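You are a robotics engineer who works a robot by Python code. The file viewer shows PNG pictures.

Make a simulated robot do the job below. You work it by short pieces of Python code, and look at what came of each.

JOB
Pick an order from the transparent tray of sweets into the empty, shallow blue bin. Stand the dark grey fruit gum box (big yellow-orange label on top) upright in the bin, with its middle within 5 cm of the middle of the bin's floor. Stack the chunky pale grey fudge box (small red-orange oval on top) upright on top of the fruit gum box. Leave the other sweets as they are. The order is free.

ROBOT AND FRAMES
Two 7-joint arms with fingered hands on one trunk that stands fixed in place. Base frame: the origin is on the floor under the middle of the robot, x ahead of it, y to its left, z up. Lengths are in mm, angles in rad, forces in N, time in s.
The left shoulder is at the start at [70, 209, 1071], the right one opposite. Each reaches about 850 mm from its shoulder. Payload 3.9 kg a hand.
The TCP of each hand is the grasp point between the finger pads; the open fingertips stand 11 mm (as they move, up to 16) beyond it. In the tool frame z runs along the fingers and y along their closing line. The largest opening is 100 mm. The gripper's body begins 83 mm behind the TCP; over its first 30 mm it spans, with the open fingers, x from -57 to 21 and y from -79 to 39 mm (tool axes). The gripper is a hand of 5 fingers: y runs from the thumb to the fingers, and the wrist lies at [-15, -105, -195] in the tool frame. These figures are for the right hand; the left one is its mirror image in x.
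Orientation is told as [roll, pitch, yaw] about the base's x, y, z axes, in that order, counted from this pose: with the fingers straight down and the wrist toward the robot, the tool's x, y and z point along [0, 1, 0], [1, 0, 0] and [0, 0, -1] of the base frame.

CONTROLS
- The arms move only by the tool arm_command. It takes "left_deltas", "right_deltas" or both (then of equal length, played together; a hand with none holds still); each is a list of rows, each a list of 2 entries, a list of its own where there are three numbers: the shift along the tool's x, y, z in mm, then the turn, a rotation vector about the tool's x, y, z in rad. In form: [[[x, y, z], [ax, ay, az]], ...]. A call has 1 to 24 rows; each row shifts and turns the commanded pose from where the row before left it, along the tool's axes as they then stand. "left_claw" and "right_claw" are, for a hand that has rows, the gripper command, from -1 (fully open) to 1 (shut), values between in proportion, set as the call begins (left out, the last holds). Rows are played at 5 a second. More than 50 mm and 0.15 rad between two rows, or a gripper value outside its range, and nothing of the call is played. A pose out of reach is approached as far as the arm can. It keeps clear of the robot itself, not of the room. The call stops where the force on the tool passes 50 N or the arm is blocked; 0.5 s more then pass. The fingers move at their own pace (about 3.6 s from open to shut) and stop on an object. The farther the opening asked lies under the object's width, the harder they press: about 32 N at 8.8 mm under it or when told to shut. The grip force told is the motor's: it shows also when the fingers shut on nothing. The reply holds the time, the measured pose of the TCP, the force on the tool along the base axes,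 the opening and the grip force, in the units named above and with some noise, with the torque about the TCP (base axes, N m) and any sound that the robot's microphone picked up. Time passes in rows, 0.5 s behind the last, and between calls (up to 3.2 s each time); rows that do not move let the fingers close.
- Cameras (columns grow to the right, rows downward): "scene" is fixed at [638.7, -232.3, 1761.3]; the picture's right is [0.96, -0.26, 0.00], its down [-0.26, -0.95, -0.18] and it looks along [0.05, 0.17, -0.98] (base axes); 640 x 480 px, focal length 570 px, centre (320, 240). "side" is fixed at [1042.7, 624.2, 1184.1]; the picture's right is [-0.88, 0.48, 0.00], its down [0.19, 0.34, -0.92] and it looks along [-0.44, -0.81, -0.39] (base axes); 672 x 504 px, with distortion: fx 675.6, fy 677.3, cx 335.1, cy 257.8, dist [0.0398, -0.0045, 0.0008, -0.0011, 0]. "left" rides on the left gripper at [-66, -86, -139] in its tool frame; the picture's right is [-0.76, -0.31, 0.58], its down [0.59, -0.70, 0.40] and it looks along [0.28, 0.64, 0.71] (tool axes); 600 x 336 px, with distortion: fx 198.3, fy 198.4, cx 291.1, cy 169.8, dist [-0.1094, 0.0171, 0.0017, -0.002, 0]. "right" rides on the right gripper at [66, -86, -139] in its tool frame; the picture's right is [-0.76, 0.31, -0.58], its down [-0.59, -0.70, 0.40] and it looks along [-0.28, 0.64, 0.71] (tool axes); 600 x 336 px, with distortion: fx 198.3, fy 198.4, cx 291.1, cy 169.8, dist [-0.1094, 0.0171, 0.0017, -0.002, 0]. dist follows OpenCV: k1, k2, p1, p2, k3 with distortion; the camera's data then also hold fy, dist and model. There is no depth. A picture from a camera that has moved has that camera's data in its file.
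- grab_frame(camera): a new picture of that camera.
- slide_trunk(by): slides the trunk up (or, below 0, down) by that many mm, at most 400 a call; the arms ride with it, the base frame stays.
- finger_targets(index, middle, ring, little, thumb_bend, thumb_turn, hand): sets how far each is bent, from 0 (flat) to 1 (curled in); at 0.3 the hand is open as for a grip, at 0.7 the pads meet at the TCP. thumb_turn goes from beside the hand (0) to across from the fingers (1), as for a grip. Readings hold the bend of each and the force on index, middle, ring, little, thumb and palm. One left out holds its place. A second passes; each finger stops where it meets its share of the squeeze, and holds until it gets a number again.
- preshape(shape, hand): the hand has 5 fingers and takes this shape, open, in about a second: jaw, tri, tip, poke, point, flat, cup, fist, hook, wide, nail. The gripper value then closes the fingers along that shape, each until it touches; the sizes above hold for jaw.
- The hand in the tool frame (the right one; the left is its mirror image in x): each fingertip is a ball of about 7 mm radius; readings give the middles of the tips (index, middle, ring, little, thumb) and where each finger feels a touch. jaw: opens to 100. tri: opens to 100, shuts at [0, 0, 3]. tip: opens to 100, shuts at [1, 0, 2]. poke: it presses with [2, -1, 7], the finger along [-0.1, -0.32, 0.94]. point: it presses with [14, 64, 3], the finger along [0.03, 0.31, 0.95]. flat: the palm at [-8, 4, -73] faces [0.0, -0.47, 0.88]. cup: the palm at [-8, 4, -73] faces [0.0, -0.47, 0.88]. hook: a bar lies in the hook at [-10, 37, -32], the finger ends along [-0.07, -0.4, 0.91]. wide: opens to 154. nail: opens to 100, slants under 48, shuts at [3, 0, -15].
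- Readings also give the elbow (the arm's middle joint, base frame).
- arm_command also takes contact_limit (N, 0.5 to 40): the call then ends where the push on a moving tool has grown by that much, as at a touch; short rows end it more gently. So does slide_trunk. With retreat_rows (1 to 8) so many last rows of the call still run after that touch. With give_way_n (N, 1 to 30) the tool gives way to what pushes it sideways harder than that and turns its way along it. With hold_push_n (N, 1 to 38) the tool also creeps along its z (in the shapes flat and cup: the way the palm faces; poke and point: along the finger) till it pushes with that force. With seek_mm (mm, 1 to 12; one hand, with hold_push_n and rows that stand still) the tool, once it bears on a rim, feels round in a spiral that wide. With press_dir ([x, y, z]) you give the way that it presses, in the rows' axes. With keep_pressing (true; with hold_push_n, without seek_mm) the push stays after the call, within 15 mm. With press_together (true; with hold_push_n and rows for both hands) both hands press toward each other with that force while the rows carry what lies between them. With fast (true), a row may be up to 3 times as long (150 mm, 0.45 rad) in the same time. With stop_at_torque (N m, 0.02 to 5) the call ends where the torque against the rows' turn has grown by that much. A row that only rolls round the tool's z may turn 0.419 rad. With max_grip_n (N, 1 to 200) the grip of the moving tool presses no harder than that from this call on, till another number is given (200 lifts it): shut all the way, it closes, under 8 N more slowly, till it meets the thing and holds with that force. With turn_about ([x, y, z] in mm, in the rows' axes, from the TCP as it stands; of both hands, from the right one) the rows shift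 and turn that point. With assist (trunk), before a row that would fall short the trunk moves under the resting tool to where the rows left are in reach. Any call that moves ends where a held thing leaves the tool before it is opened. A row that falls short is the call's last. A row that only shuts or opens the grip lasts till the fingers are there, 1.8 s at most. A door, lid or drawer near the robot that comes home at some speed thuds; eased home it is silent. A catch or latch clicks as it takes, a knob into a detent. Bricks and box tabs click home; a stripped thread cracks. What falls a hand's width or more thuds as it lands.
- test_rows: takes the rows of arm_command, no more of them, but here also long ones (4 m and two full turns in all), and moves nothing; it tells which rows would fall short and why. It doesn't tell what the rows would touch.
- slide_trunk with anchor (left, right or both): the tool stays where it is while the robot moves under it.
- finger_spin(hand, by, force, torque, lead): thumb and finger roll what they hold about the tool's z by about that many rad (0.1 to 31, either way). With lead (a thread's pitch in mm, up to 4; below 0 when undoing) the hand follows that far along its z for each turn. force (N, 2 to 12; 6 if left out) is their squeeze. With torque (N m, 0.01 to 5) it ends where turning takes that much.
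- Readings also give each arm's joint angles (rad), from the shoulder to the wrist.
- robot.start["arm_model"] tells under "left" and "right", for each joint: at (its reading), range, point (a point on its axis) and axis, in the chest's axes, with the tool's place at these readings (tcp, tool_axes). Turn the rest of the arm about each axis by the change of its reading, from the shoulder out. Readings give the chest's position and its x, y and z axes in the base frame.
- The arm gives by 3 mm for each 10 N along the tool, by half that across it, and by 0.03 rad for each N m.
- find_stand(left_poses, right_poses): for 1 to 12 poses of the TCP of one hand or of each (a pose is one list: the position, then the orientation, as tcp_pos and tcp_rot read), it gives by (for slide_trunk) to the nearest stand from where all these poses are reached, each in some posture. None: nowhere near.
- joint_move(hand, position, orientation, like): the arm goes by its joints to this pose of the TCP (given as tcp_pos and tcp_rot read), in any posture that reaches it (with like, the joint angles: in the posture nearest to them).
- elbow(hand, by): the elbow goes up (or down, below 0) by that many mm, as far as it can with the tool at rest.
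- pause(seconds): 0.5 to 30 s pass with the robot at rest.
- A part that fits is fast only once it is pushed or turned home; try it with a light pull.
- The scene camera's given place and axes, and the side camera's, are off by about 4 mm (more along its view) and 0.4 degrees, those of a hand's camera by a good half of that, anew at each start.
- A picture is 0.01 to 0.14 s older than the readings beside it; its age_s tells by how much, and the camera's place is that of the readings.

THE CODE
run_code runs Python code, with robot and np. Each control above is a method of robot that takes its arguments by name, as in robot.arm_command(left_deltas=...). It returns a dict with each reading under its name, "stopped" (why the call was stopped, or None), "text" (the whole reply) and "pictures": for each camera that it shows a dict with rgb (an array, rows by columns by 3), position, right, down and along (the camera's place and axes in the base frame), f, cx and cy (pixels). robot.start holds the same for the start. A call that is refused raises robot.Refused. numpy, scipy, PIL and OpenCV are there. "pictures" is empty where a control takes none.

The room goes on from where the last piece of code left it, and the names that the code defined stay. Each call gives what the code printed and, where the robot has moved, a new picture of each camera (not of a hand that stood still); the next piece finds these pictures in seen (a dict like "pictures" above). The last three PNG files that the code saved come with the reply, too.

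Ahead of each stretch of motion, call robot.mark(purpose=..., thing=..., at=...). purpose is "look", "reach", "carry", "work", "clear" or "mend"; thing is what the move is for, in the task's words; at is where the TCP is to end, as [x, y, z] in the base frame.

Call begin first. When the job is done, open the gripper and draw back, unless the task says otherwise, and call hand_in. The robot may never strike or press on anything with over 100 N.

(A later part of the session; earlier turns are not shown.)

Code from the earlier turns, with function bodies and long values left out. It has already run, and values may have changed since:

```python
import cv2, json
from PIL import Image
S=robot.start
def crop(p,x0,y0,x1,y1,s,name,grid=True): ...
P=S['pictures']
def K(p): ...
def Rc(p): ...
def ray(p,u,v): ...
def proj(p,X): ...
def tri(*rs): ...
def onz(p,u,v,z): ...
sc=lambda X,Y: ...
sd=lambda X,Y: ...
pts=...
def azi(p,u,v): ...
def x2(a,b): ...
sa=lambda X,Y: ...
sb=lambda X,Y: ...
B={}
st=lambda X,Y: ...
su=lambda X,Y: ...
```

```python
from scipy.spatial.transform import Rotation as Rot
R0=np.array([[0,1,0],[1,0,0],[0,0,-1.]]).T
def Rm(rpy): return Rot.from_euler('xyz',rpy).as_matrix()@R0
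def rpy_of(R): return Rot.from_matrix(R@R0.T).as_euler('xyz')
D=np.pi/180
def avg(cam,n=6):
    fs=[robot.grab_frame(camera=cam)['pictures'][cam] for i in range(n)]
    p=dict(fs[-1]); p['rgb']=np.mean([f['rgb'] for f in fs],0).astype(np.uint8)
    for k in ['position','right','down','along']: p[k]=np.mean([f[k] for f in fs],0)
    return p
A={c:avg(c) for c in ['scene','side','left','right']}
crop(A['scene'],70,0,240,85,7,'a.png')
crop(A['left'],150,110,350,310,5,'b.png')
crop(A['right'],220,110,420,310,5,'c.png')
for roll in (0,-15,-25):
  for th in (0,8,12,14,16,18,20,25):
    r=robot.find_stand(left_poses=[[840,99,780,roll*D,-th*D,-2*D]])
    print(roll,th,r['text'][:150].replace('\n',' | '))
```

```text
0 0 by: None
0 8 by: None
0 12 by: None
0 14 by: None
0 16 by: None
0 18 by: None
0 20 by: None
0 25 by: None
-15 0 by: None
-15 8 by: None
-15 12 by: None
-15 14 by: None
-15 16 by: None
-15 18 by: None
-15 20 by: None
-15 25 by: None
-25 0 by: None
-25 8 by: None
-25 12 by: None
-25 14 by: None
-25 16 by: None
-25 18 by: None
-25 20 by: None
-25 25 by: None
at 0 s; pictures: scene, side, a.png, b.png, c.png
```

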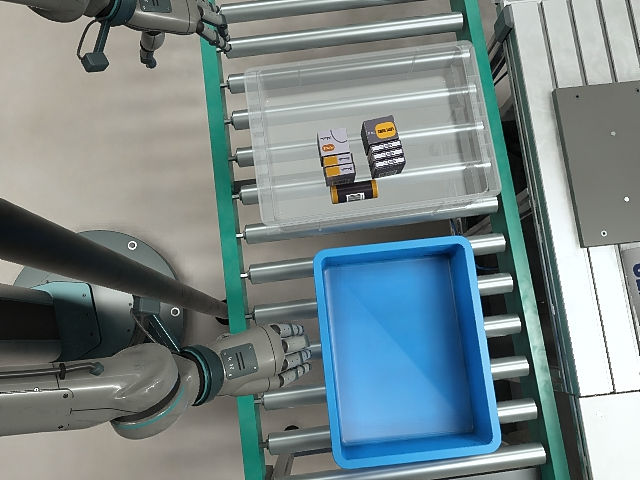

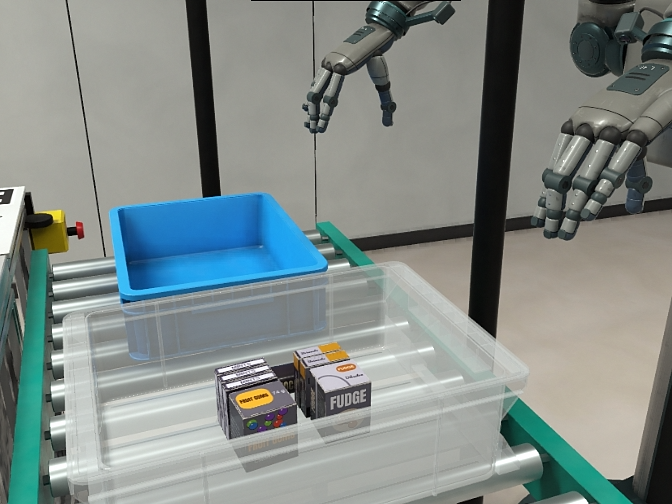

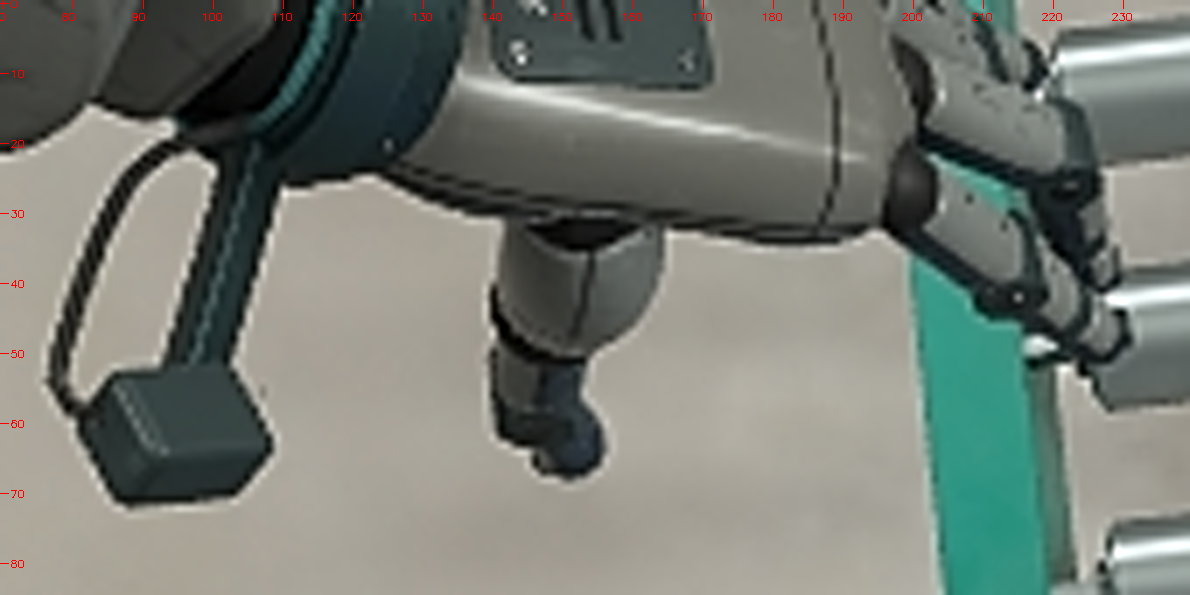

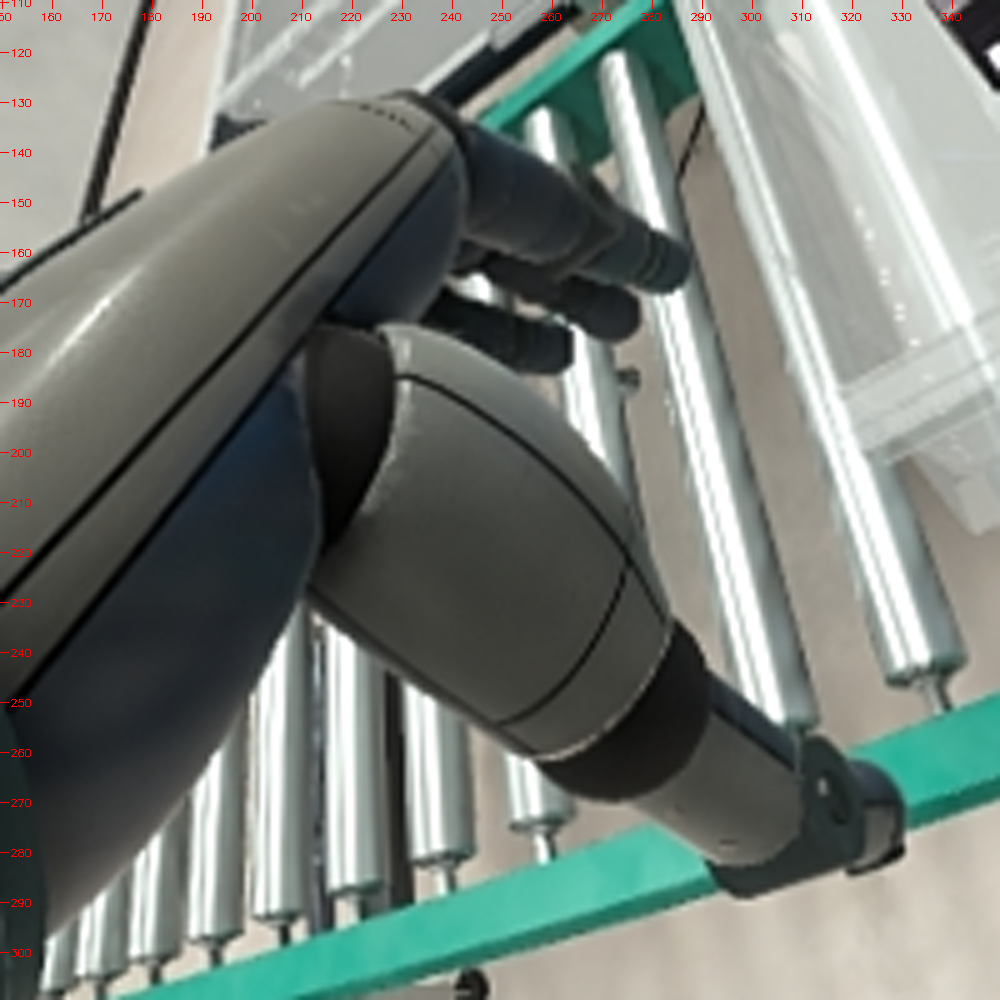

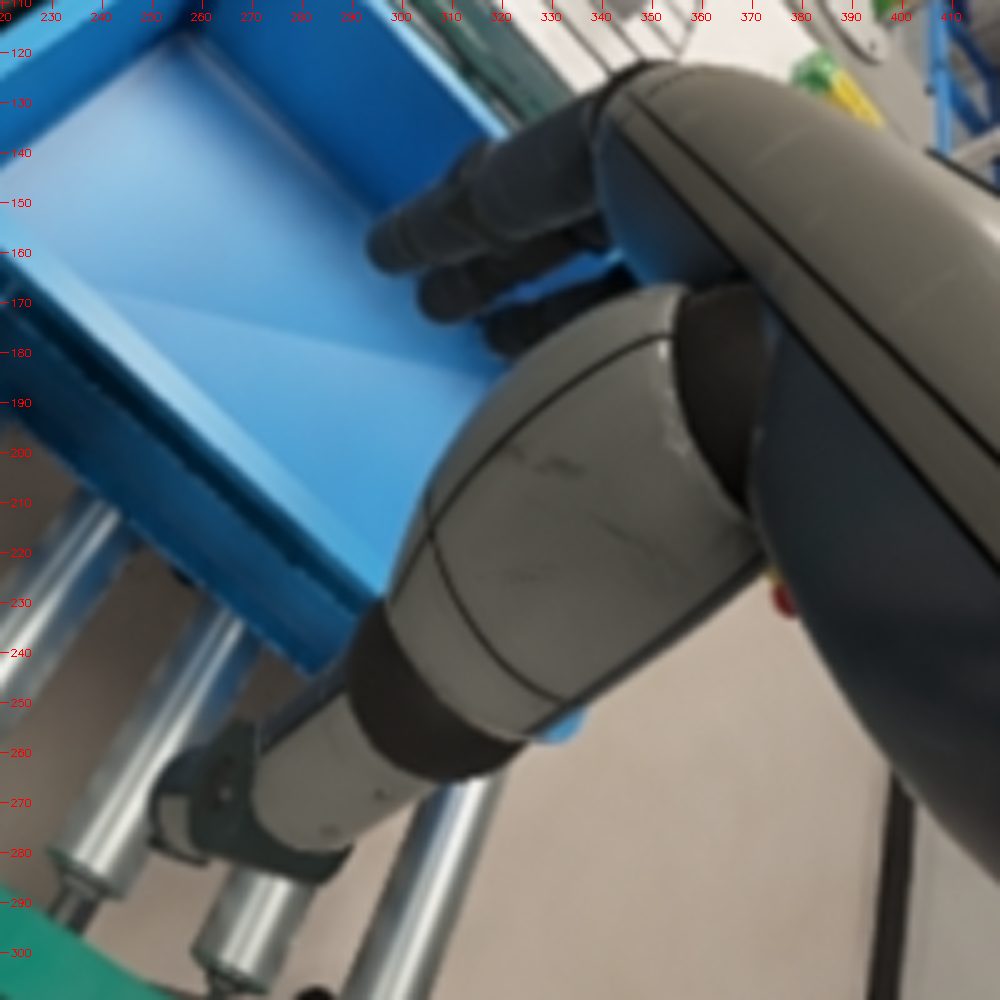

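```python
for th in (0,15,25,35,45,60):
    out=[]
    for x in (700,720,740,760,780,800,820,840,860):
        r=robot.find_stand(left_poses=[[x,99,780,0,-th*D,-8*D]])
        out.append((x,r.get('by')))
    print(th,out)
def cur(r,h): return np.array(r[h+'_tcp_pos'],float),Rm(r[h+'_tcp_rot'])
def delta(p0,Ra,p1,Rb): return [list(map(float,Ra.T@(np.array(p1)-p0))),list(map(float,Rot.from_matrix(Ra.T@Rb).as_rotvec()))]
pL,RL=cur(S,'left')
for th in (10,15,20,25,30,35):
    r=robot.test_rows(left_deltas=[delta(pL,RL,[840,99,780],Rm([0,-th*D,-2*D]))])
    print(th,r['text'])
print(r.keys())
```

```text
0 [(700, -100.0), (720, -100.0), (740, -100.0), (760, -100.0), (780, None), (800, None), (820, None), (840, None), (860, None)]
15 [(700, 0.0), (720, -100.0), (740, -100.0), (760, -100.0), (780, -100.0), (800, -100.0), (820, None), (840, None), (860, None)]
25 [(700, 0.0), (720, 0.0), (740, -100.0), (760, -100.0), (780, -100.0), (800, -100.0), (820, -100.0), (840, None), (860, None)]
35 [(700, 0.0), (720, 0.0), (740, -100.0), (760, -200.0), (780, -200.0), (800, -200.0), (820, -200.0), (840, -200.0), (860, None)]
45 [(700, 0.0), (720, 0.0), (740, -100.0), (760, -100.0), (780, -200.0), (800, -200.0), (820, -200.0), (840, -200.0), (860, -200.0)]
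60 [(700, 0.0), (720, -100.0), (740, -100.0), (760, -200.0), (780, -200.0), (800, -300.0), (820, -300.0), (840, -300.0), (860, -300.0)]
10 left hand would fall short: row 1 (row 1: the arm is stretched; short by 28.0 mm and 0.017 rad; no clear posture reaches the last pose from here; with assist the robot looks for a place from which the rows are in reach)
left fingertips at the last pose, as now bent (base frame): [[895.0, 90.0, 789.0], [898.0, 107.0, 786.0], [899.0, 124.0, 790.0], [892.0, 139.0, 810.0], [784.0, 100.0, 767.0]]
15 left hand would fall short: row 1 (row 1: the arm is stretched; short by 13.0 mm and 0.0 rad; the last pose is in reach with the trunk moved by -100.0 mm; with assist the robot looks for a place from which the rows are in reach)
left fingertips at the last pose, as now bent (base frame): [[893.0, 90.0, 794.0], [897.0, 107.0, 791.0], [898.0, 124.0, 795.0], [889.0, 139.0, 814.0], [785.0, 100.0, 762.0]]
20 every row is in reach
left fingertips at the last pose, as now bent (base frame): [[892.0, 90.0, 799.0], [896.0, 107.0, 796.0], [896.0, 124.0, 800.0], [886.0, 139.0, 818.0], [787.0, 100.0, 757.0]]
25 every row is in reach
left fingertips at the last pose, as now bent (base frame): [[890.0, 90.0, 803.0], [894.0, 107.0, 800.0], [894.0, 124.0, 804.0], [882.0, 139.0, 822.0], [789.0, 100.0, 753.0]]
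30 every row is in reach
left fingertips at the last pose, as now bent (base frame): [[888.0, 90.0, 807.0], [892.0, 107.0, 805.0], [892.0, 124.0, 809.0], [878.0, 140.0, 825.0], [792.0, 100.0, 748.0]]
35 every row is in reach
left fingertips at the last pose, as now bent (base frame): [[885.0, 90.0, 811.0], [890.0, 107.0, 809.0], [889.0, 124.0, 813.0], [874.0, 140.0, 828.0], [795.0, 99.0, 744.0]]
dict_keys(['stopped', 'text', 'every row is in reach', 'left fingertips at the last pose, as now bent (base frame)', 'pictures'])
at 0 s; pictures: scene, side
```

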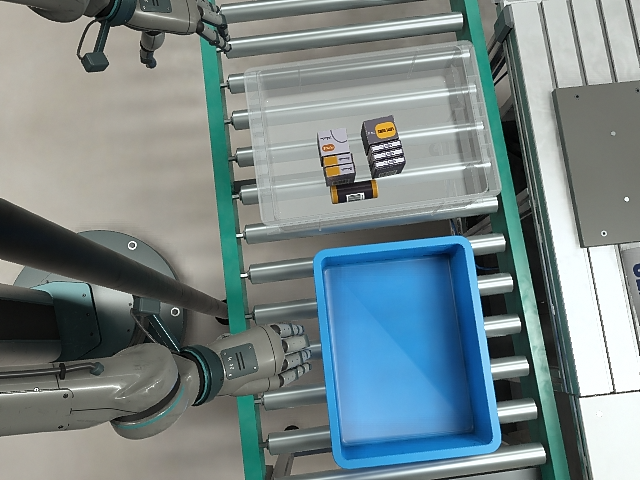

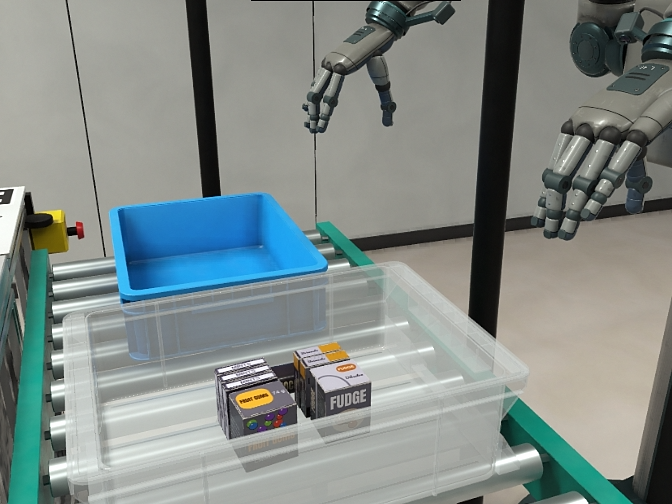

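```python
from scipy.optimize import least_squares
pR,RR=cur(S,'right')
f=lambda o,s:(lambda X,Y:(o[0]+X/s-.5,o[1]+Y/s-.5))
s1=f((70,0),7); s2=f((510,0),4); s3=f((150,110),5); s4=f((220,110),5); s5=f((280,0),6)
for k,(a,b,c) in {'ring':((540,335),(512,610),(622,708)),'knuckle':((538,418),(517,735),(790,815)),'tip':((570,445),(498,825),(858,812))}.items():
    X,e=tri(ray(A['scene'],*s1(*a)),ray(A['side'],*s2(*b)),ray(A['left'],*s3(*c)))
    print(k,RL.T@(X-pL),e)
for k,(b,c) in {'base':((565,335),(770,400)),'ring':((617,520),(445,688)),'knuckle':((652,642),(272,805)),'tip':((645,728),(195,808))}.items():
    X,e=tri(ray(A['side'],*s5(*b)),ray(A['right'],*s4(*c)))
    print('R',k,RR.T@(X-pR),e)
def over(p,x0,y0,x1,y1,s,name,pts=[],r=7,lines=[]):
    c=crop(p,x0,y0,x1,y1,s,name)
    for X in pts:
        u,v=proj(p,X)[0]; dd=np.dot(np.array(X)-p['position'],p['along'])
        cv2.circle(c,(int((u-x0+.5)*s),int((v-y0+.5)*s)),max(2,int(r*p['f']/dd*s)),(255,0,0),1)
    for a,b in lines:
        (u,v),(u2,v2)=proj(p,[a,b])
        cv2.line(c,(int((u-x0+.5)*s),int((v-y0+.5)*s)),(int((u2-x0+.5)*s),int((v2-y0+.5)*s)),(0,255,0),1)
    Image.fromarray(c).save(name); return c
def tips(r,h):
    p,R=cur(r,h); return np.array(r[h+'_fingertips'])@R.T+p
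TL,TR=tips(S,'left'),tips(S,'right')
c1=over(A['scene'],130,10,240,80,6,'t.png',TL);c2=over(A['side'],520,175,660,245,6,'t.png',TL)
c3=over(A['side'],295,80,405,150,6,'t.png',TR);c4=over(A['scene'],200,310,340,380,6,'t.png',TR)
Image.fromarray(np.vstack([np.hstack([c1,c2]),np.hstack([c3,c4])])).save('a.png')
c1=over(A['left'],230,130,350,300,5,'t.png',TL);c2=over(A['right'],235,130,355,300,5,'t.png',TR)
Image.fromarray(np.hstack([c1,c2])).save('b.png')
import os; os.remove('t.png')
```

```text
ring [ -1.  -45.3 -49.1] [1.3, 1.7, 0.8]
knuckle [ -0.3 -55.3 -18.5] [1.7, 1.0, 1.2]
tip [  1.7 -53.5   2.3] [2.5, 0.6, 2.4]
R base [  9.2 -26.8 -95.1] [1.3, 1.3]
R ring [  3.8 -45.1 -51.1] [1.6, 1.6]
R knuckle [  2.6 -56.8 -20.7] [1.5, 1.5]
R tip [  2.2 -56.4   0.5] [0.9, 0.9]
at 0 s; pictures: a.png, b.png
```

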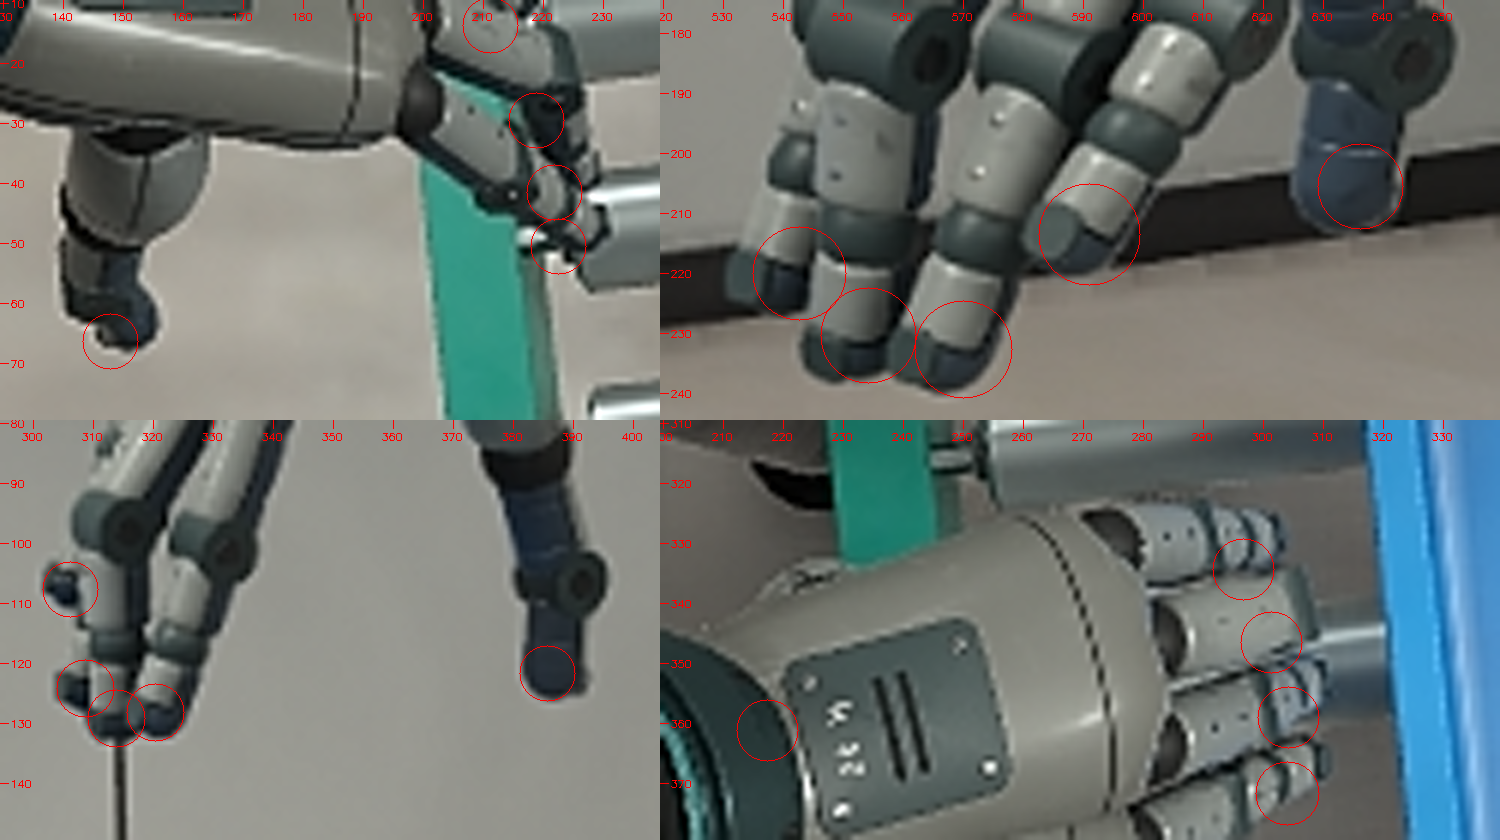

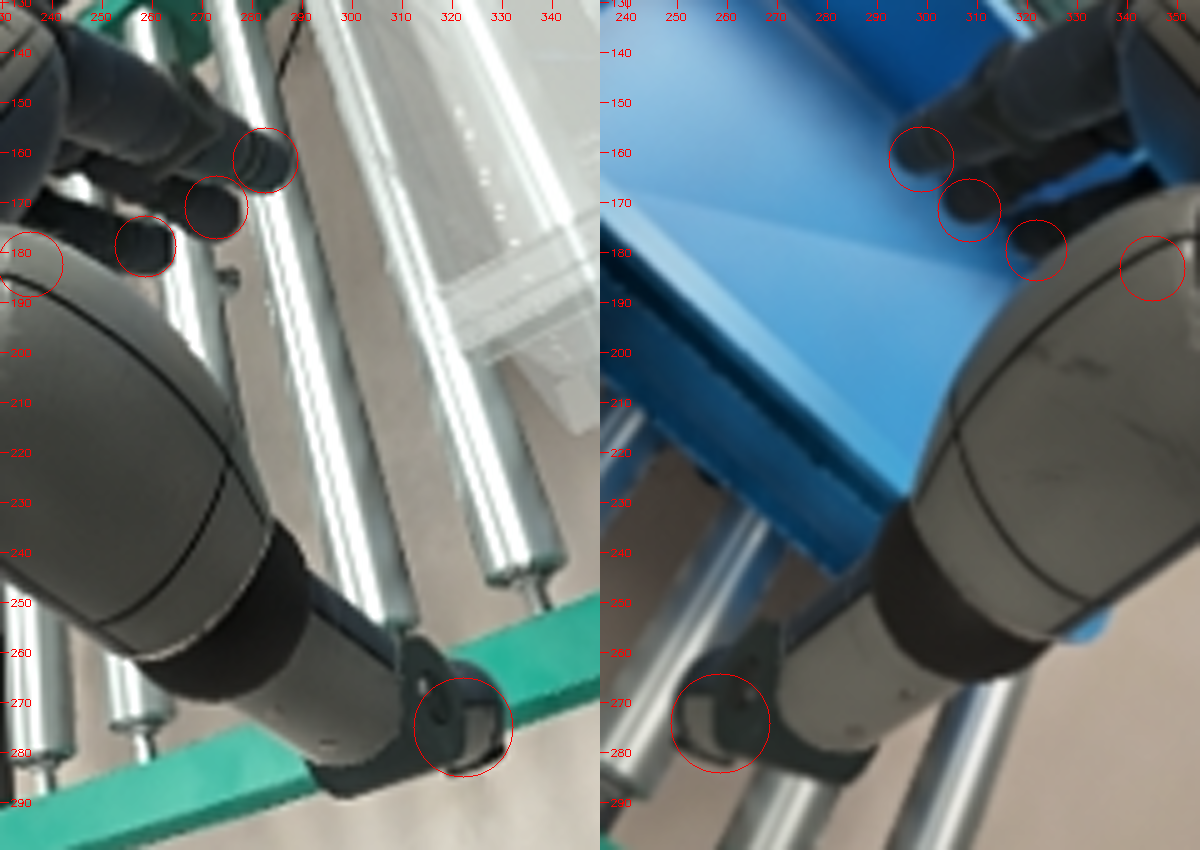

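```python
def corr(p,x):
    q=dict(p); R=Rc(p)
    U,_,Vt=np.linalg.svd(R); R=U@Vt
    q['position']=np.array(p['position'])+R.T@x[:3]
    R2=Rot.from_rotvec(x[3:6]).as_matrix()@R
    q['right'],q['down'],q['along']=R2
    return q
def corner(b,k):
    cx,cy,yaw,w,d,zt,zb=b
    sx=1 if k[0]=='+' else -1; sy=1 if k[1]=='+' else -1
    c,s=np.cos(yaw),np.sin(yaw)
    return np.array([cx+c*sx*w/2-s*sy*d/2,cy+s*sx*w/2+c*sy*d/2,zb if len(k)>2 else zt])
def edges(b):
    ks=['--','-+','++','+-'];E=[]
    for i in range(4):
        E+=[(corner(b,ks[i]),corner(b,ks[(i+1)%4])),(corner(b,ks[i]+'b'),corner(b,ks[(i+1)%4]+'b')),(corner(b,ks[i]),corner(b,ks[i]+'b'))]
    return E
sl=f((315,65),9); sr=f((105,25),9)
OBS=[] # cam,pic,target,uv,sigma
for k,(a,b) in pts.items():
    OBS+=[('scene',A['scene'],k,sc(*a),.5),('side',A['side'],k,sd(*b),.5)]
for k,b in {'G++b':(280,855),'G-+b':(590,755),'F++b':(755,685),'F-+b':(1020,612)}.items(): OBS.append(('side',A['side'],k,sd(*b),.6))
for k,a in {'F-+':(388,640),'F++':(290,500),'F+-':(452,385),'F--':(568,520),'G-+':(218,442),'G++':(128,332),'G+-':(260,228),'G--':(365,328),'F-+b':(473,767),'F--b':(630,667),'G-+b':(310,572)}.items(): OBS.append(('left',A['left'],k,sl(*a),.5))
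for k,a in {'F-+':(118,262),'F++':(335,197),'F+-':(482,328),'F--':(282,407),'G-+':(435,148),'G++':(600,87),'G+-':(738,203),'G--':(585,268),'F-+b':(130,485),'F--b':(277,613),'G-+b':(418,268)}.items(): OBS.append(('right',A['right'],k,sr(*a),.5))
rs=[robot.grab_frame(camera='left') for i in range(8)]
print(rs[0].keys())
t1=f((130,10),6); t2=lambda X,Y:f((520,175),6)(X-660,Y); t3=lambda X,Y:f((295,80),6)(X,Y-420); t4=lambda X,Y:f((200,310),6)(X-660,Y-420)
t5=f((230,130),5); t6=lambda X,Y:f((235,130),5)(X-600,Y)
for cam,T,t,sg,d in [('scene',TL,t1,1.2,{4:(128,325),0:(582,228)}),('scene',TR,t4,1.3,{0:(1260,537),2:(1305,687),3:(1305,765)}),
   ('side',TL,t2,2,{0:(768,268),1:(845,340),2:(938,345),3:(1068,232),4:(1343,183)}),('side',TR,t3,1.,{4:(553,673),0:(158,712),1:(117,717)}),
   ('left',TL,t5,1.,{0:(265,165),1:(213,210),2:(148,245),4:(462,725)}),('right',TR,t6,1.,{0:(920,143),1:(970,193),2:(1035,230),4:(718,718)})]:
    for i,a in d.items(): OBS.append((cam,A[cam],T[i],t(*a),sg))
CAMS=['scene','side','left','right']
SIG={'scene':[3,3,5,.005,.005,.005],'side':[3,3,5,.005,.005,.005],'left':[1.6,1.6,2.6,.003,.003,.003],'right':[1.6,1.6,2.6,.003,.003,.003]}
BX={'G':np.array([840,99,-.03,53.5,45,798,736.]),'F':np.array([753,99,-.11,51.4,45.5,798,736.])}
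CX={c:np.zeros(6) for c in CAMS}
SAME=[]
def BA(verbose=True):
    names=list(BX)
    def un(x): return {c:x[6*i:6*i+6] for i,c in enumerate(CAMS)},{n:x[24+7*i:31+7*i] for i,n in enumerate(names)}
    def res(x):
        cx,bx=un(x); r=[]; cache={}
        for cam,p,t,uv,sg in OBS:
            if id(p) not in cache: cache[id(p)]=corr(p,cx[cam])
            X=corner(bx[t[0]],t[1:]) if isinstance(t,str) else t
            r+=list((proj(cache[id(p)],X)[0]-uv)/sg)
        for c in CAMS: r+=list(cx[c]/SIG[c])
        r.append((bx['G'][6]-bx['F'][6])/.2)
        for a,b in SAME: r+=[(bx[a][3]-bx[b][3])/.1,(bx[a][4]-bx[b][4])/.1,(bx[a][5]-bx[a][6]-bx[b][5]+bx[b][6])/.1]
        return np.array(r)
    s=least_squares(res,np.concatenate([CX[c] for c in CAMS]+[BX[n] for n in names]),x_scale='jac',loss='soft_l1',f_scale=2)
    cx,bx=un(s.x); CX.update(cx); BX.update(bx)
    sdv=un(np.sqrt(np.diag(np.linalg.inv(s.jac.T@s.jac))))[1]
    if verbose:
        print('rms',np.sqrt(np.mean(s.fun**2)),'max',np.abs(s.fun).max())
        for c in CAMS: print(c,cx[c][:3],np.round(cx[c][3:]/D,2).tolist())
        for n in names: print(n,bx[n],'yaw deg',round(bx[n][2]/D,1),'sd',sdv[n])
    return s
s=BA()
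Q={c:corr(A[c],CX[c]) for c in CAMS}
for k,(a,b) in {'in-+':((88,135),(1085,418)),'in++':((652,80),(155,545)),'in+-':((762,872),(92,148)),'in--':((172,935),(820,76)),'fl--':((175,876),(812,330)),'fl+-':((692,828),(142,413))}.items():
    B[k],e=tri(ray(Q['scene'],*sa(*a)),ray(Q['side'],*sb(*b)));print(k,B[k],e)
BC=np.mean([B[k] for k in B if k[:2]=='in'],0);print('bin centre',BC)
TY={}
for k,(a,b) in {'-+':((64,162),(972,402)),'--':((135,772),(722,184)),'+-':((1080,655),(50,290)),'++':((968,48),(68,622))}.items():
    TY[k],e=tri(ray(Q['scene'],*st(*a)),ray(Q['side'],*su(*b)));print('tray',k,TY[k],e)
g=A['side']['rgb'].mean(2)
for v in (60,150,270): 
    u=np.where(g[v,465:535]<50)[0]+465; print(v,u.min(),u.max())
g2=A['scene']['rgb'].mean(2)
print(g2[190:270:2,5])
```

```text
dict_keys(['stopped', 'text', 'taken', 'pictures'])
rms 1.6232483081801916 max 17.855873291875653
scene [-2.4  3.2 -5.3] [0.12, 0.06, 0.02]
side [ 2.9  0.8 -4.5] [0.03, 0.18, 0.14]
left [-0.  -0.4 -2.7] [-0.08, -0.17, -0.2]
right [ 1.   2.4 -0.9] [0.04, 0.32, -0.0]
G [837.9  96.5  -0.   54.6  45.1 793.2 730.3] yaw deg -2.0 sd [1.  0.8 0.  0.4 0.5 1.  1.1]
F [749.7  96.4  -0.1  51.4  45.5 793.5 730.3] yaw deg -6.1 sd [0.8 0.7 0.  0.4 0.5 0.9 1.1]
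in-+ [ 673.3 -106.4  828.5] [1.0, 1.0]
in++ [ 907.  -145.7  827.4] [1.2, 1.2]
in+- [ 854.5 -459.4  825.6] [3.0, 3.0]
in-- [ 620.1 -419.5  827.1] [0.7, 0.7]
fl-- [ 627.7 -415.   735.2] [0.6, 0.6]
fl+- [ 851.2 -455.7  732.8] [2.0, 2.0]
bin centre [ 763.7 -282.8  827.1]
tray -+ [632.8 242.4 846.3] [1.6, 1.6]
tray -- [595.  -25.7 845.5] [0.3, 0.3]
tray +- [989.1 -80.7 842.5] [1.5, 1.5]
tray ++ [1024.5  192.9  843.5] [1.8, 1.8]
60 485 518
150 479 510
270 471 500
[183.  183.  183.  183.7 191.3  78.7  60.   48.7  39.   36.3  31.3  27.7
  24.3  22.7  21.   20.3  20.   19.   18.   18.   18.   18.7  19.   18.
  19.   18.7  19.3  21.   23.   26.3  29.7  34.3  40.7  50.3  58.7 114.3
 185.  184.  184.7 185. ]
at 0 s; pictures: none, as the robot has not moved
```

```python
def resid():
    for i,(cam,p,t,uv,sg) in enumerate(OBS):
        X=corner(BX[t[0]],t[1:]) if isinstance(t,str) else t
        e=proj(corr(p,CX[cam]),X)[0]-uv
        if np.abs(e).max()/sg>1.5: print(i,cam,t,e)
resid()
OBS=[o for o in OBS if not (o[0]=='right' and isinstance(o[2],str) and o[2]=='G-+b')]
s=BA();resid()
Q={c:corr(A[c],CX[c]) for c in CAMS}
for k,(a,b) in {'in-+':((88,135),(1085,418)),'in++':((652,80),(155,545)),'in+-':((762,872),(92,148)),'in--':((172,935),(820,76)),'fl--':((175,876),(812,330)),'fl+-':((692,828),(142,413))}.items():
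    B[k],e=tri(ray(Q['scene'],*sa(*a)),ray(Q['side'],*sb(*b)));print(k,B[k],e)
BC=np.mean([B[k] for k in B if k[:2]=='in'],0);print('bin centre',BC)
for k,(a,b) in {'-+':((64,162),(972,402)),'--':((135,772),(722,184)),'+-':((1080,655),(50,290)),'++':((968,48),(68,622))}.items():
    TY[k],e=tri(ray(Q['scene'],*st(*a)),ray(Q['side'],*su(*b)));print('tray',k,TY[k],e)
POLE=x2(azi(Q['scene'],5,230),azi(Q['side'],494.5,150));print('pole',POLE, x2(azi(Q['scene'],5,230),azi(Q['side'],478.5,150)),x2(azi(Q['scene'],5,199.5),azi(Q['side'],494.5,150)))
print('pole base',onz(Q['scene'],226,311,0),onz(Q['left'],502,262,0),onz(Q['right'],114,283,0))
crop(A['scene'],0,300,260,460,5,'a.png')
```

```text
3 side F++ [ 0.  -0.8]
41 right G-+b [-0.8  8.9]
61 right [ 612.4 -248.6  980.7] [0.4 1.7]
62 right [ 498.9 -220.7  978.3] [ 0.3 -2.9]
rms 0.7105632297635296 max 2.868601382675479
scene [-2.4  3.2 -5.3] [0.12, 0.05, 0.02]
side [ 3.   0.6 -4.7] [0.05, 0.19, 0.13]
left [-0.1 -0.4 -2.7] [-0.08, -0.18, -0.2]
right [ 0.9  2.5 -0.9] [0.0, 0.29, -0.02]
G [837.9  96.4  -0.   54.7  45.  793.2 730. ] yaw deg -1.9 sd [1.  0.8 0.  0.4 0.5 1.  1.1]
F [749.8  96.4  -0.1  51.4  45.5 793.5 730. ] yaw deg -6.1 sd [0.8 0.7 0.  0.4 0.5 0.9 1.1]
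3 side F++ [ 0.  -0.8]
60 right [ 612.4 -248.6  980.7] [0.4 1.7]
61 right [ 498.9 -220.7  978.3] [ 0.4 -2.9]
in-+ [ 673.3 -106.4  828.4] [1.0, 1.0]
in++ [ 907.  -145.8  827.4] [1.2, 1.2]
in+- [ 854.6 -459.5  825.5] [3.0, 3.0]
in-- [ 620.2 -419.5  827. ] [0.7, 0.7]
fl-- [ 627.7 -415.1  735. ] [0.6, 0.6]
fl+- [ 851.3 -455.8  732.8] [2.1, 2.1]
bin centre [ 763.8 -282.8  827.1]
tray -+ [632.8 242.4 846.3] [1.6, 1.6]
tray -- [595.  -25.8 845.5] [0.3, 0.3]
tray +- [989.1 -80.7 842.5] [1.5, 1.5]
tray ++ [1024.5  192.8  843.5] [1.8, 1.8]
pole [408.5 -80.8] [426.5 -93.1] [423.6 -63.9]
pole base [378.2 -72.3   0. ] [382.7 -81.8   0. ] [379.2 -80.5   0. ]
at 0 s; pictures: a.png
```

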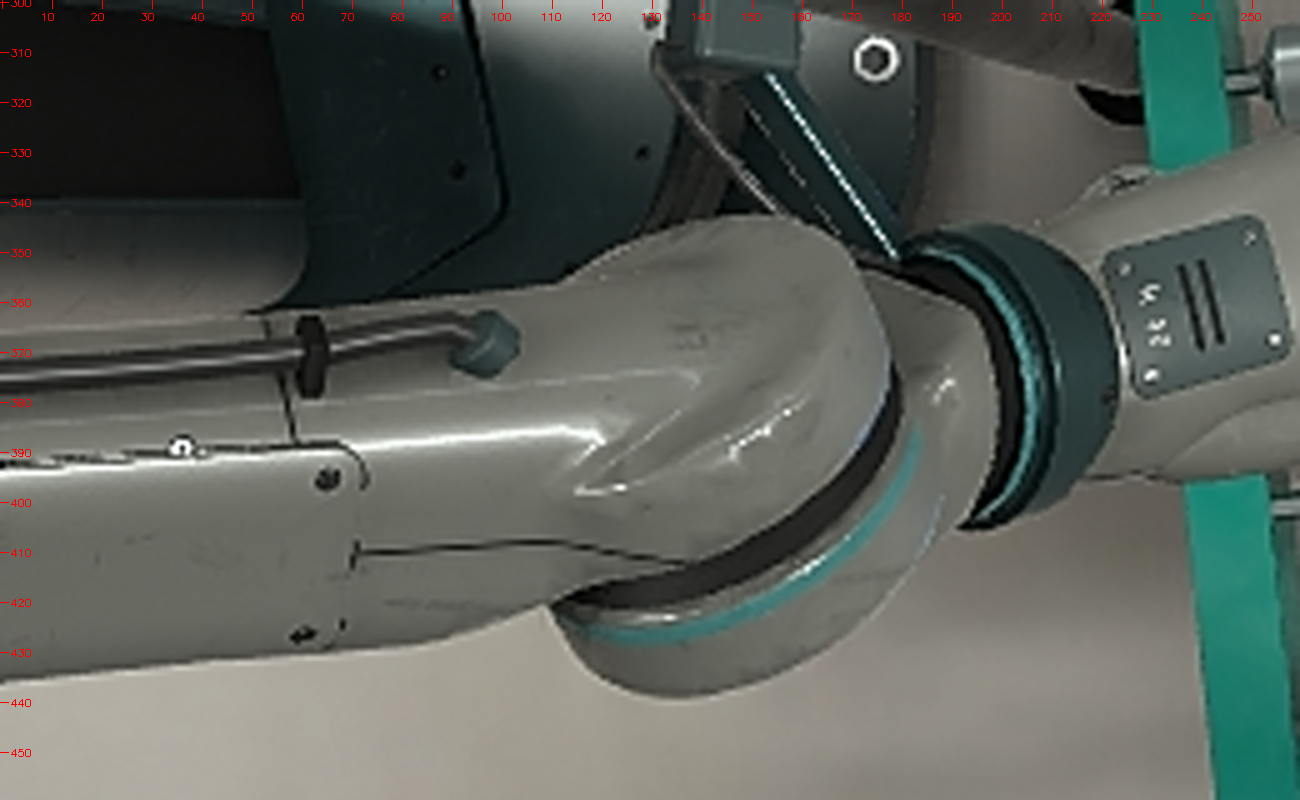

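```python
def plane(p,a,b):
    o,d1=ray(p,*a);_,d2=ray(p,*b);n=np.cross(d1,d2);n/=np.linalg.norm(n);return n,n@o
def span(im,fixed,lo,hi,col=True,th=95):
    g=im.mean(2); l=g[lo:hi,fixed] if col else g[fixed,lo:hi]
    w=np.where(l<th)[0]+lo; return w.min(),w.max()
for u in (530,560,590): print('left',u,span(A['left']['rgb'],u,215,285,th=100))
for u in (10,50,90): print('right',u,span(A['right']['rgb'],u,262,335 if u==10 else 312,th=100))
pl={'scene':plane(Q['scene'],(5,230),(222,309.5)),'side':plane(Q['side'],(501.5,60),(485.5,270))}
for z in (0,500,950,1300,1750):
    M=np.array([pl[k][0][:2] for k in pl]);b=np.array([pl[k][1]-pl[k][0][2]*z for k in pl]);print(z,np.linalg.solve(M,b))
L1=[(np.array([408.5,-80.8,z]),np.array([408.5,-80.8,z+50])) for z in range(0,700,50)]
L2=[np.array([380,-78,z]) for z in range(0,700,50)]
over(Q['left'],450,190,600,336,6,'a.png',L2,20,L1);over(Q['right'],0,220,150,336,6,'b.png',L2,20,L1);
_=over(Q['side'],160,0,672,400,2,'c.png',[np.array([380,-78,z]) for z in range(600,1300,50)],20)
```

```text
left 530 (np.int64(245), np.int64(265))
left 560 (np.int64(236), np.int64(276))
left 590 (np.int64(230), np.int64(269))
right 10 (np.int64(278), np.int64(334))
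right 50 (np.int64(276), np.int64(311))
right 90 (np.int64(276), np.int64(311))
0 [386.4 -77.9]
500 [397.  -80.5]
950 [406.5 -82.8]
1300 [413.9 -84.7]
1750 [423.4 -87. ]
at 0 s; pictures: a.png, b.png, c.png
```

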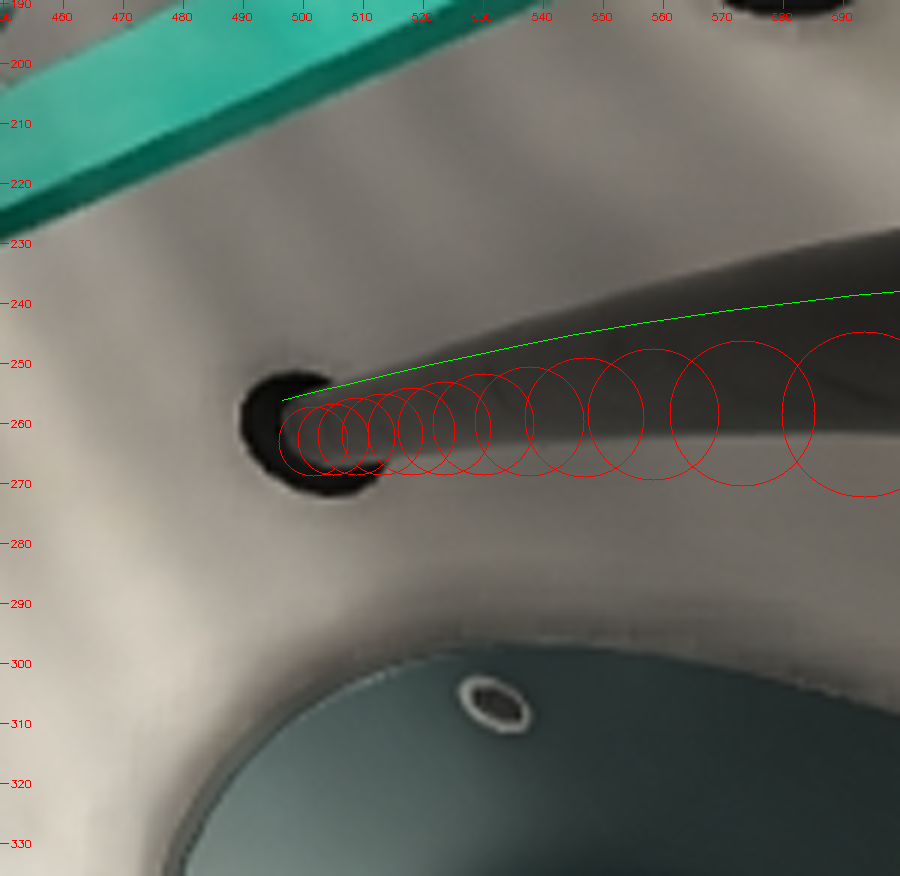

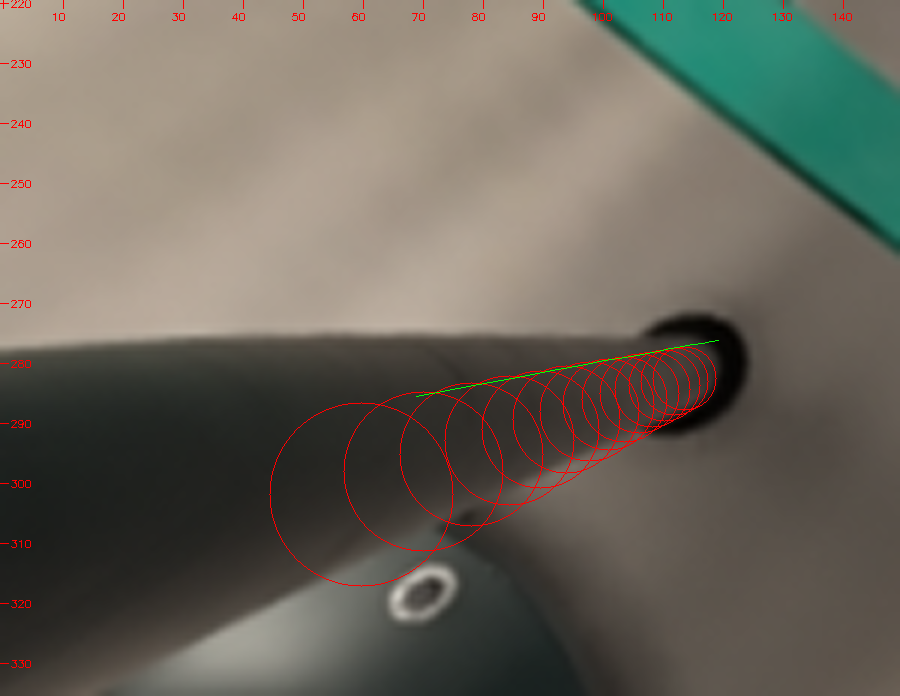

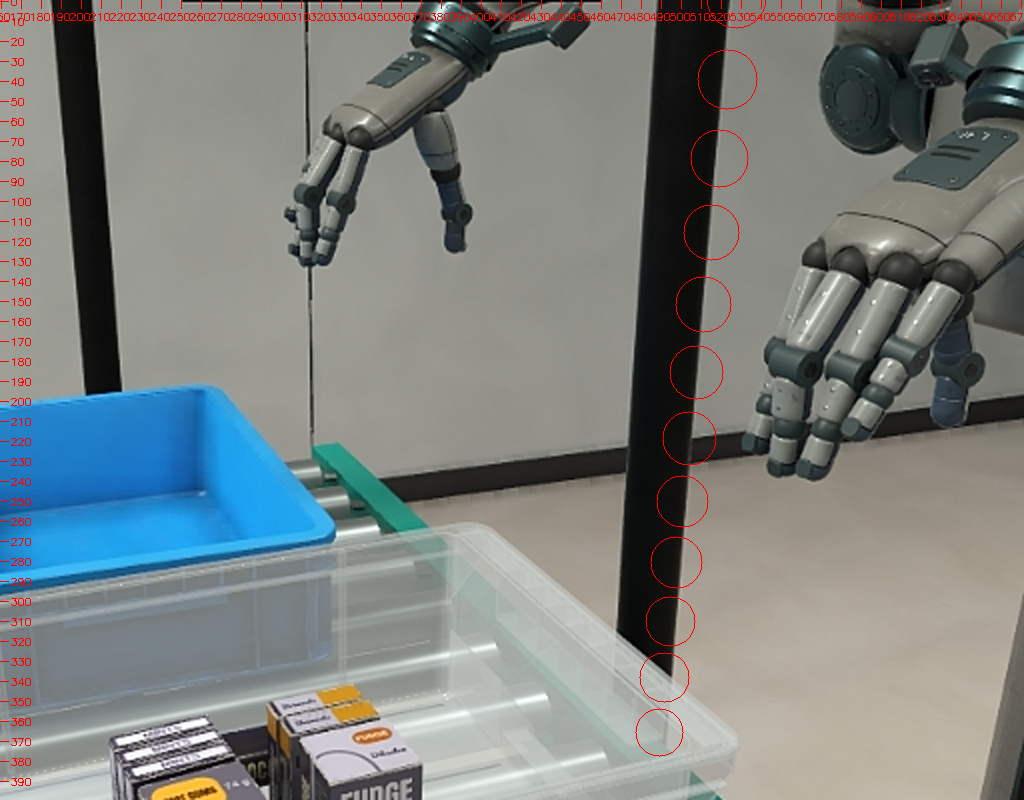

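```python
from scipy.spatial.transform import Slerp
from scipy.ndimage import gaussian_filter1d
POLE=np.array([407,-83.])
last=S
def claw(w): return float(np.clip(1-2*w/100,-1,1))
def path(p0,Ra,wps,v=36,rnd=14,n=None):
    Ps=np.array([p0]+[w[0] for w in wps],float); Rs=Rot.from_matrix([Ra]+[w[1] for w in wps])
    ang=np.array([(Rs[i].inv()*Rs[i+1]).magnitude() for i in range(len(wps))])
    L=np.maximum(np.maximum(np.linalg.norm(np.diff(Ps,axis=0),axis=1),ang*330),1e-3); s=np.r_[0,np.cumsum(L)]
    M=max(int(s[-1]),20); u=np.linspace(0,s[-1],M+1)
    X=np.stack([np.interp(u,s,Ps[:,i]) for i in range(3)],1)
    W=(Rs[0].inv()*Slerp(s,Rs)(np.clip(u,0,s[-1]))).as_rotvec()
    Z=np.hstack([X,W])
    if len(wps)>1 and rnd>0:
        Zp=np.vstack([2*Z[0]-Z[:0:-1],Z,2*Z[-1]-Z[-2::-1]])
        Z=gaussian_filter1d(Zp,rnd*M/s[-1],axis=0,mode='nearest')[M:2*M+1]
        Z[0,:3]=Ps[0];Z[-1,:3]=Ps[-1];Z[-1,3:]=W[-1]
    if n is None: n=int(min(24,max(3,np.ceil(s[-1]/v*1.4))))
    t=(np.arange(n)+.5)/n; w=np.minimum(1,np.sin(np.pi/2*np.minimum(1,np.minimum(t,1-t)/.38))); w=np.cumsum(w)/w.sum()*s[-1]
    Zi=np.stack([np.interp(w,u,Z[:,i]) for i in range(6)],1)
    return [(z[:3],Ra@Rot.from_rotvec(z[3:]).as_matrix()) for z in Zi]
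def rows(p0,Ra,poses):
    out=[]
    for p,R in poses: out.append(delta(p0,Ra,p,R)); p0,Ra=p,R
    return out
def show(r,hs=('left','right')):
    print('t',r['time'],'stopped',r['stopped'],'chest',r.get('chest position'))
    for h in hs:
        print(h,'pos',r[h+'_tcp_pos'],'rot',np.array(r[h+'_tcp_rot'])/D,'F',r[h+'_contact_force'],'open',r[h+'_opening'],'grip',r[h+'_grip_force'])
        print('   ff',r[h+'_finger forces'],'tips',r[h+'_fingertips']);print('   q',r[h+'_joint angles'],'elbow',r[h+'_elbow'],'pole gap',round(polegap(r,h)))
    known=set(S.keys())
    for k in r:
        if k not in known: print('  ',k,':',r[k])
def wrist(p,R,h): return p+R@np.array([15 if h=='left' else -15,-105,-195.])
def segd(X,a,b):
    t=np.clip((X-a)@(b-a)/((b-a)@(b-a)),0,1); return np.linalg.norm(X-a-t*(b-a))
def polegap(r,h):
    p,R=cur(r,h); w=wrist(p,R,h); e=np.array(r[h+'_elbow'])
    return min(segd(POLE,e[:2],w[:2])-22-33,np.linalg.norm(POLE-e[:2])-22-50,np.linalg.norm(POLE-w[:2])-22-52)
def spheres(h,op):
    m=-1 if h=='left' else 1; y=op/2+7
    s=[(-15,-105,-195,52),(-15,-72,-151,36),(-15,-62,-138,36),(66,-86,-139,24),(5,-27,-95,17),(3,-36,-70,14),(2,-43,-50,10),(1,-min(y+7,58) if y<58 else -y,-17,10),(0,-y,5,7),
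       (6,y,2,8),(-11,y,6,8),(-28,y,2,8),(-43,y,-16,8),(10,50,-35,10),(-10,55,-35,10),(-30,52,-35,10),(-48,45,-48,10),(8,25,-78,15),(-45,20,-85,14),(-35,-30,-115,22),(0,-35,-120,22)]
    s=np.array(s,float); s[:,0]*=m; return s
def ring(d,ks,z): return [(np.r_[d[ks[i]][:2],z],np.r_[d[ks[(i+1)%4]][:2],z]) for i in range(4)]
tc=np.mean(list(TY.values()),0); tu=np.array([.991,-.133,0]); tv=np.array([.133,.991,0])
TI={k:TY[k]-tu*22*np.sign((TY[k]-tc)@tu)-tv*7*np.sign((TY[k]-tc)@tv) for k in TY}
RIM={'bin':ring(B,['in--','in-+','in++','in+-'],828)+ring(B,['in--','in-+','in++','in+-'],800)+ring(B,['in--','in-+','in++','in+-'],775),'tray':ring(TY,['--','-+','++','+-'],846)+ring(TI,['--','-+','++','+-'],846)}
def clear(poses,h,op):
    out={}
    for k,segs in RIM.items():
        best=(1e9,)
        for j,(p,R) in enumerate(poses):
            for i,s in enumerate(spheres(h,op)):
                X=p+R@s[:3]; d=min(segd(X,a,b) for a,b in segs)-s[3]
                if d<best[0]: best=(round(d),j,i)
        out[k]=best
    return out
def reach(p,R,h,zs=961):
    sh=np.array([70,209 if h=='left' else -208.4,zs]); w=wrist(np.array(p,float),R,h)
    return round(np.linalg.norm(w-sh),1), round(segd(POLE,sh[:2],w[:2])-55)
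def Rg(yaw,th,phi): return (Rot.from_euler('z',yaw*D)*Rot.from_euler('x',phi*D)*Rot.from_euler('y',-th*D)).as_matrix()@R0
bu=np.array([.986,-.167,0]); bv=np.array([.167,.986,0])
for th,phi in [(15,0),(15,-8),(15,-12),(14,-15),(16,-10)]:
    R=Rg(-2,th,phi); p=np.array([837.6,89,777.]); print(th,phi,'pick',reach(p,R,'left'),clear([(p,R)],'left',66))
    for a,b,yw in [(75,60,-20),(75,60,-28),(82,60,-22),(70,55,-22)]:
        p=B['in-+']+a*bu-b*bv; p[2]=781; R=Rg(yw,th,phi)
        print('    relay',a,b,yw,p,reach(p,R,'left'),clear([(p,R)],'left',72)['bin'],clear([(p,R)],'left',72)['tray'],'| right',reach(p+[3,14,0],Rg(yw,0,8),'right'),clear([(p+[3,14,0],Rg(yw,0,8))],'right',75)['bin'])
```

```text
15 0 pick (np.float64(624.8), 179) {'bin': (128, 0, 3), 'tray': (52, 0, 3)}
    relay 75 60 -20 [ 737.3 -178.1  781. ] (np.float64(619.7), 20) (11, 0, 5) (71, 0, 19) | right (np.float64(558.8), 45) (15, 0, 7)
    relay 75 60 -28 [ 737.3 -178.1  781. ] (np.float64(619.4), 35) (12, 0, 5) (63, 0, 2) | right (np.float64(560.8), 36) (16, 0, 7)
    relay 82 60 -22 [ 744.2 -179.3  781. ] (np.float64(625.8), 26) (13, 0, 16) (70, 0, 19) | right (np.float64(565.9), 44) (22, 0, 7)
    relay 70 55 -22 [ 733.2 -172.3  781. ] (np.float64(612.8), 26) (7, 0, 5) (65, 0, 19) | right (np.float64(555.5), 39) (10, 0, 7)
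15 -8 pick (np.float64(622.5), 193) {'bin': (146, 0, 3), 'tray': (48, 0, 0)}
    relay 75 60 -20 [ 737.3 -178.1  781. ] (np.float64(615.8), 36) (2, 0, 16) (56, 0, 19) | right (np.float64(558.8), 45) (15, 0, 7)
    relay 75 60 -28 [ 737.3 -178.1  781. ] (np.float64(619.5), 51) (8, 0, 16) (49, 0, 2) | right (np.float64(560.8), 36) (16, 0, 7)
    relay 82 60 -22 [ 744.2 -179.3  781. ] (np.float64(623.0), 41) (3, 0, 16) (55, 0, 19) | right (np.float64(565.9), 44) (22, 0, 7)
    relay 70 55 -22 [ 733.2 -172.3  781. ] (np.float64(610.1), 42) (-2, 0, 16) (50, 0, 19) | right (np.float64(555.5), 39) (10, 0, 7)
15 -12 pick (np.float64(621.8), 199) {'bin': (155, 0, 3), 'tray': (44, 0, 18)}
    relay 75 60 -20 [ 737.3 -178.1  781. ] (np.float64(614.3), 43) (-2, 0, 16) (49, 0, 19) | right (np.float64(558.8), 45) (15, 0, 7)
    relay 75 60 -28 [ 737.3 -178.1  781. ] (np.float64(619.8), 58) (4, 0, 16) (41, 0, 2) | right (np.float64(560.8), 36) (16, 0, 7)
    relay 82 60 -22 [ 744.2 -179.3  781. ] (np.float64(622.0), 49) (-1, 0, 16) (47, 0, 19) | right (np.float64(565.9), 44) (22, 0, 7)
    relay 70 55 -22 [ 733.2 -172.3  781. ] (np.float64(609.1), 49) (-6, 0, 16) (43, 0, 19) | right (np.float64(555.5), 39) (10, 0, 7)
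14 -15 pick (np.float64(624.0), 204) {'bin': (163, 0, 3), 'tray': (40, 0, 18)}
    relay 75 60 -20 [ 737.3 -178.1  781. ] (np.float64(616.0), 50) (-3, 0, 16) (44, 0, 19) | right (np.float64(558.8), 45) (15, 0, 7)
    relay 75 60 -28 [ 737.3 -178.1  781. ] (np.float64(623.0), 64) (3, 0, 16) (37, 0, 2) | right (np.float64(560.8), 36) (16, 0, 7)
    relay 82 60 -22 [ 744.2 -179.3  781. ] (np.float64(624.1), 55) (-2, 0, 16) (42, 0, 19) | right (np.float64(565.9), 44) (22, 0, 7)
    relay 70 55 -22 [ 733.2 -172.3  781. ] (np.float64(611.1), 56) (-6, 0, 16) (38, 0, 19) | right (np.float64(555.5), 39) (10, 0, 7)
16 -10 pick (np.float64(619.5), 196) {'bin': (149, 0, 3), 'tray': (43, 0, 0)}
    relay 75 60 -20 [ 737.3 -178.1  781. ] (np.float64(612.5), 39) (-1, 0, 16) (52, 0, 19) | right (np.float64(558.8), 45) (15, 0, 7)
    relay 75 60 -28 [ 737.3 -178.1  781. ] (np.float64(616.9), 54) (5, 0, 16) (44, 0, 2) | right (np.float64(560.8), 36) (16, 0, 7)
    relay 82 60 -22 [ 744.2 -179.3  781. ] (np.float64(619.9), 44) (1, 0, 16) (50, 0, 19) | right (np.float64(565.9), 44) (22, 0, 7)
    relay 70 55 -22 [ 733.2 -172.3  781. ] (np.float64(606.9), 45) (-4, 0, 16) (46, 0, 19) | right (np.float64(555.5), 39) (10, 0, 7)
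at 0 s; pictures: none, as the robot has not moved
```

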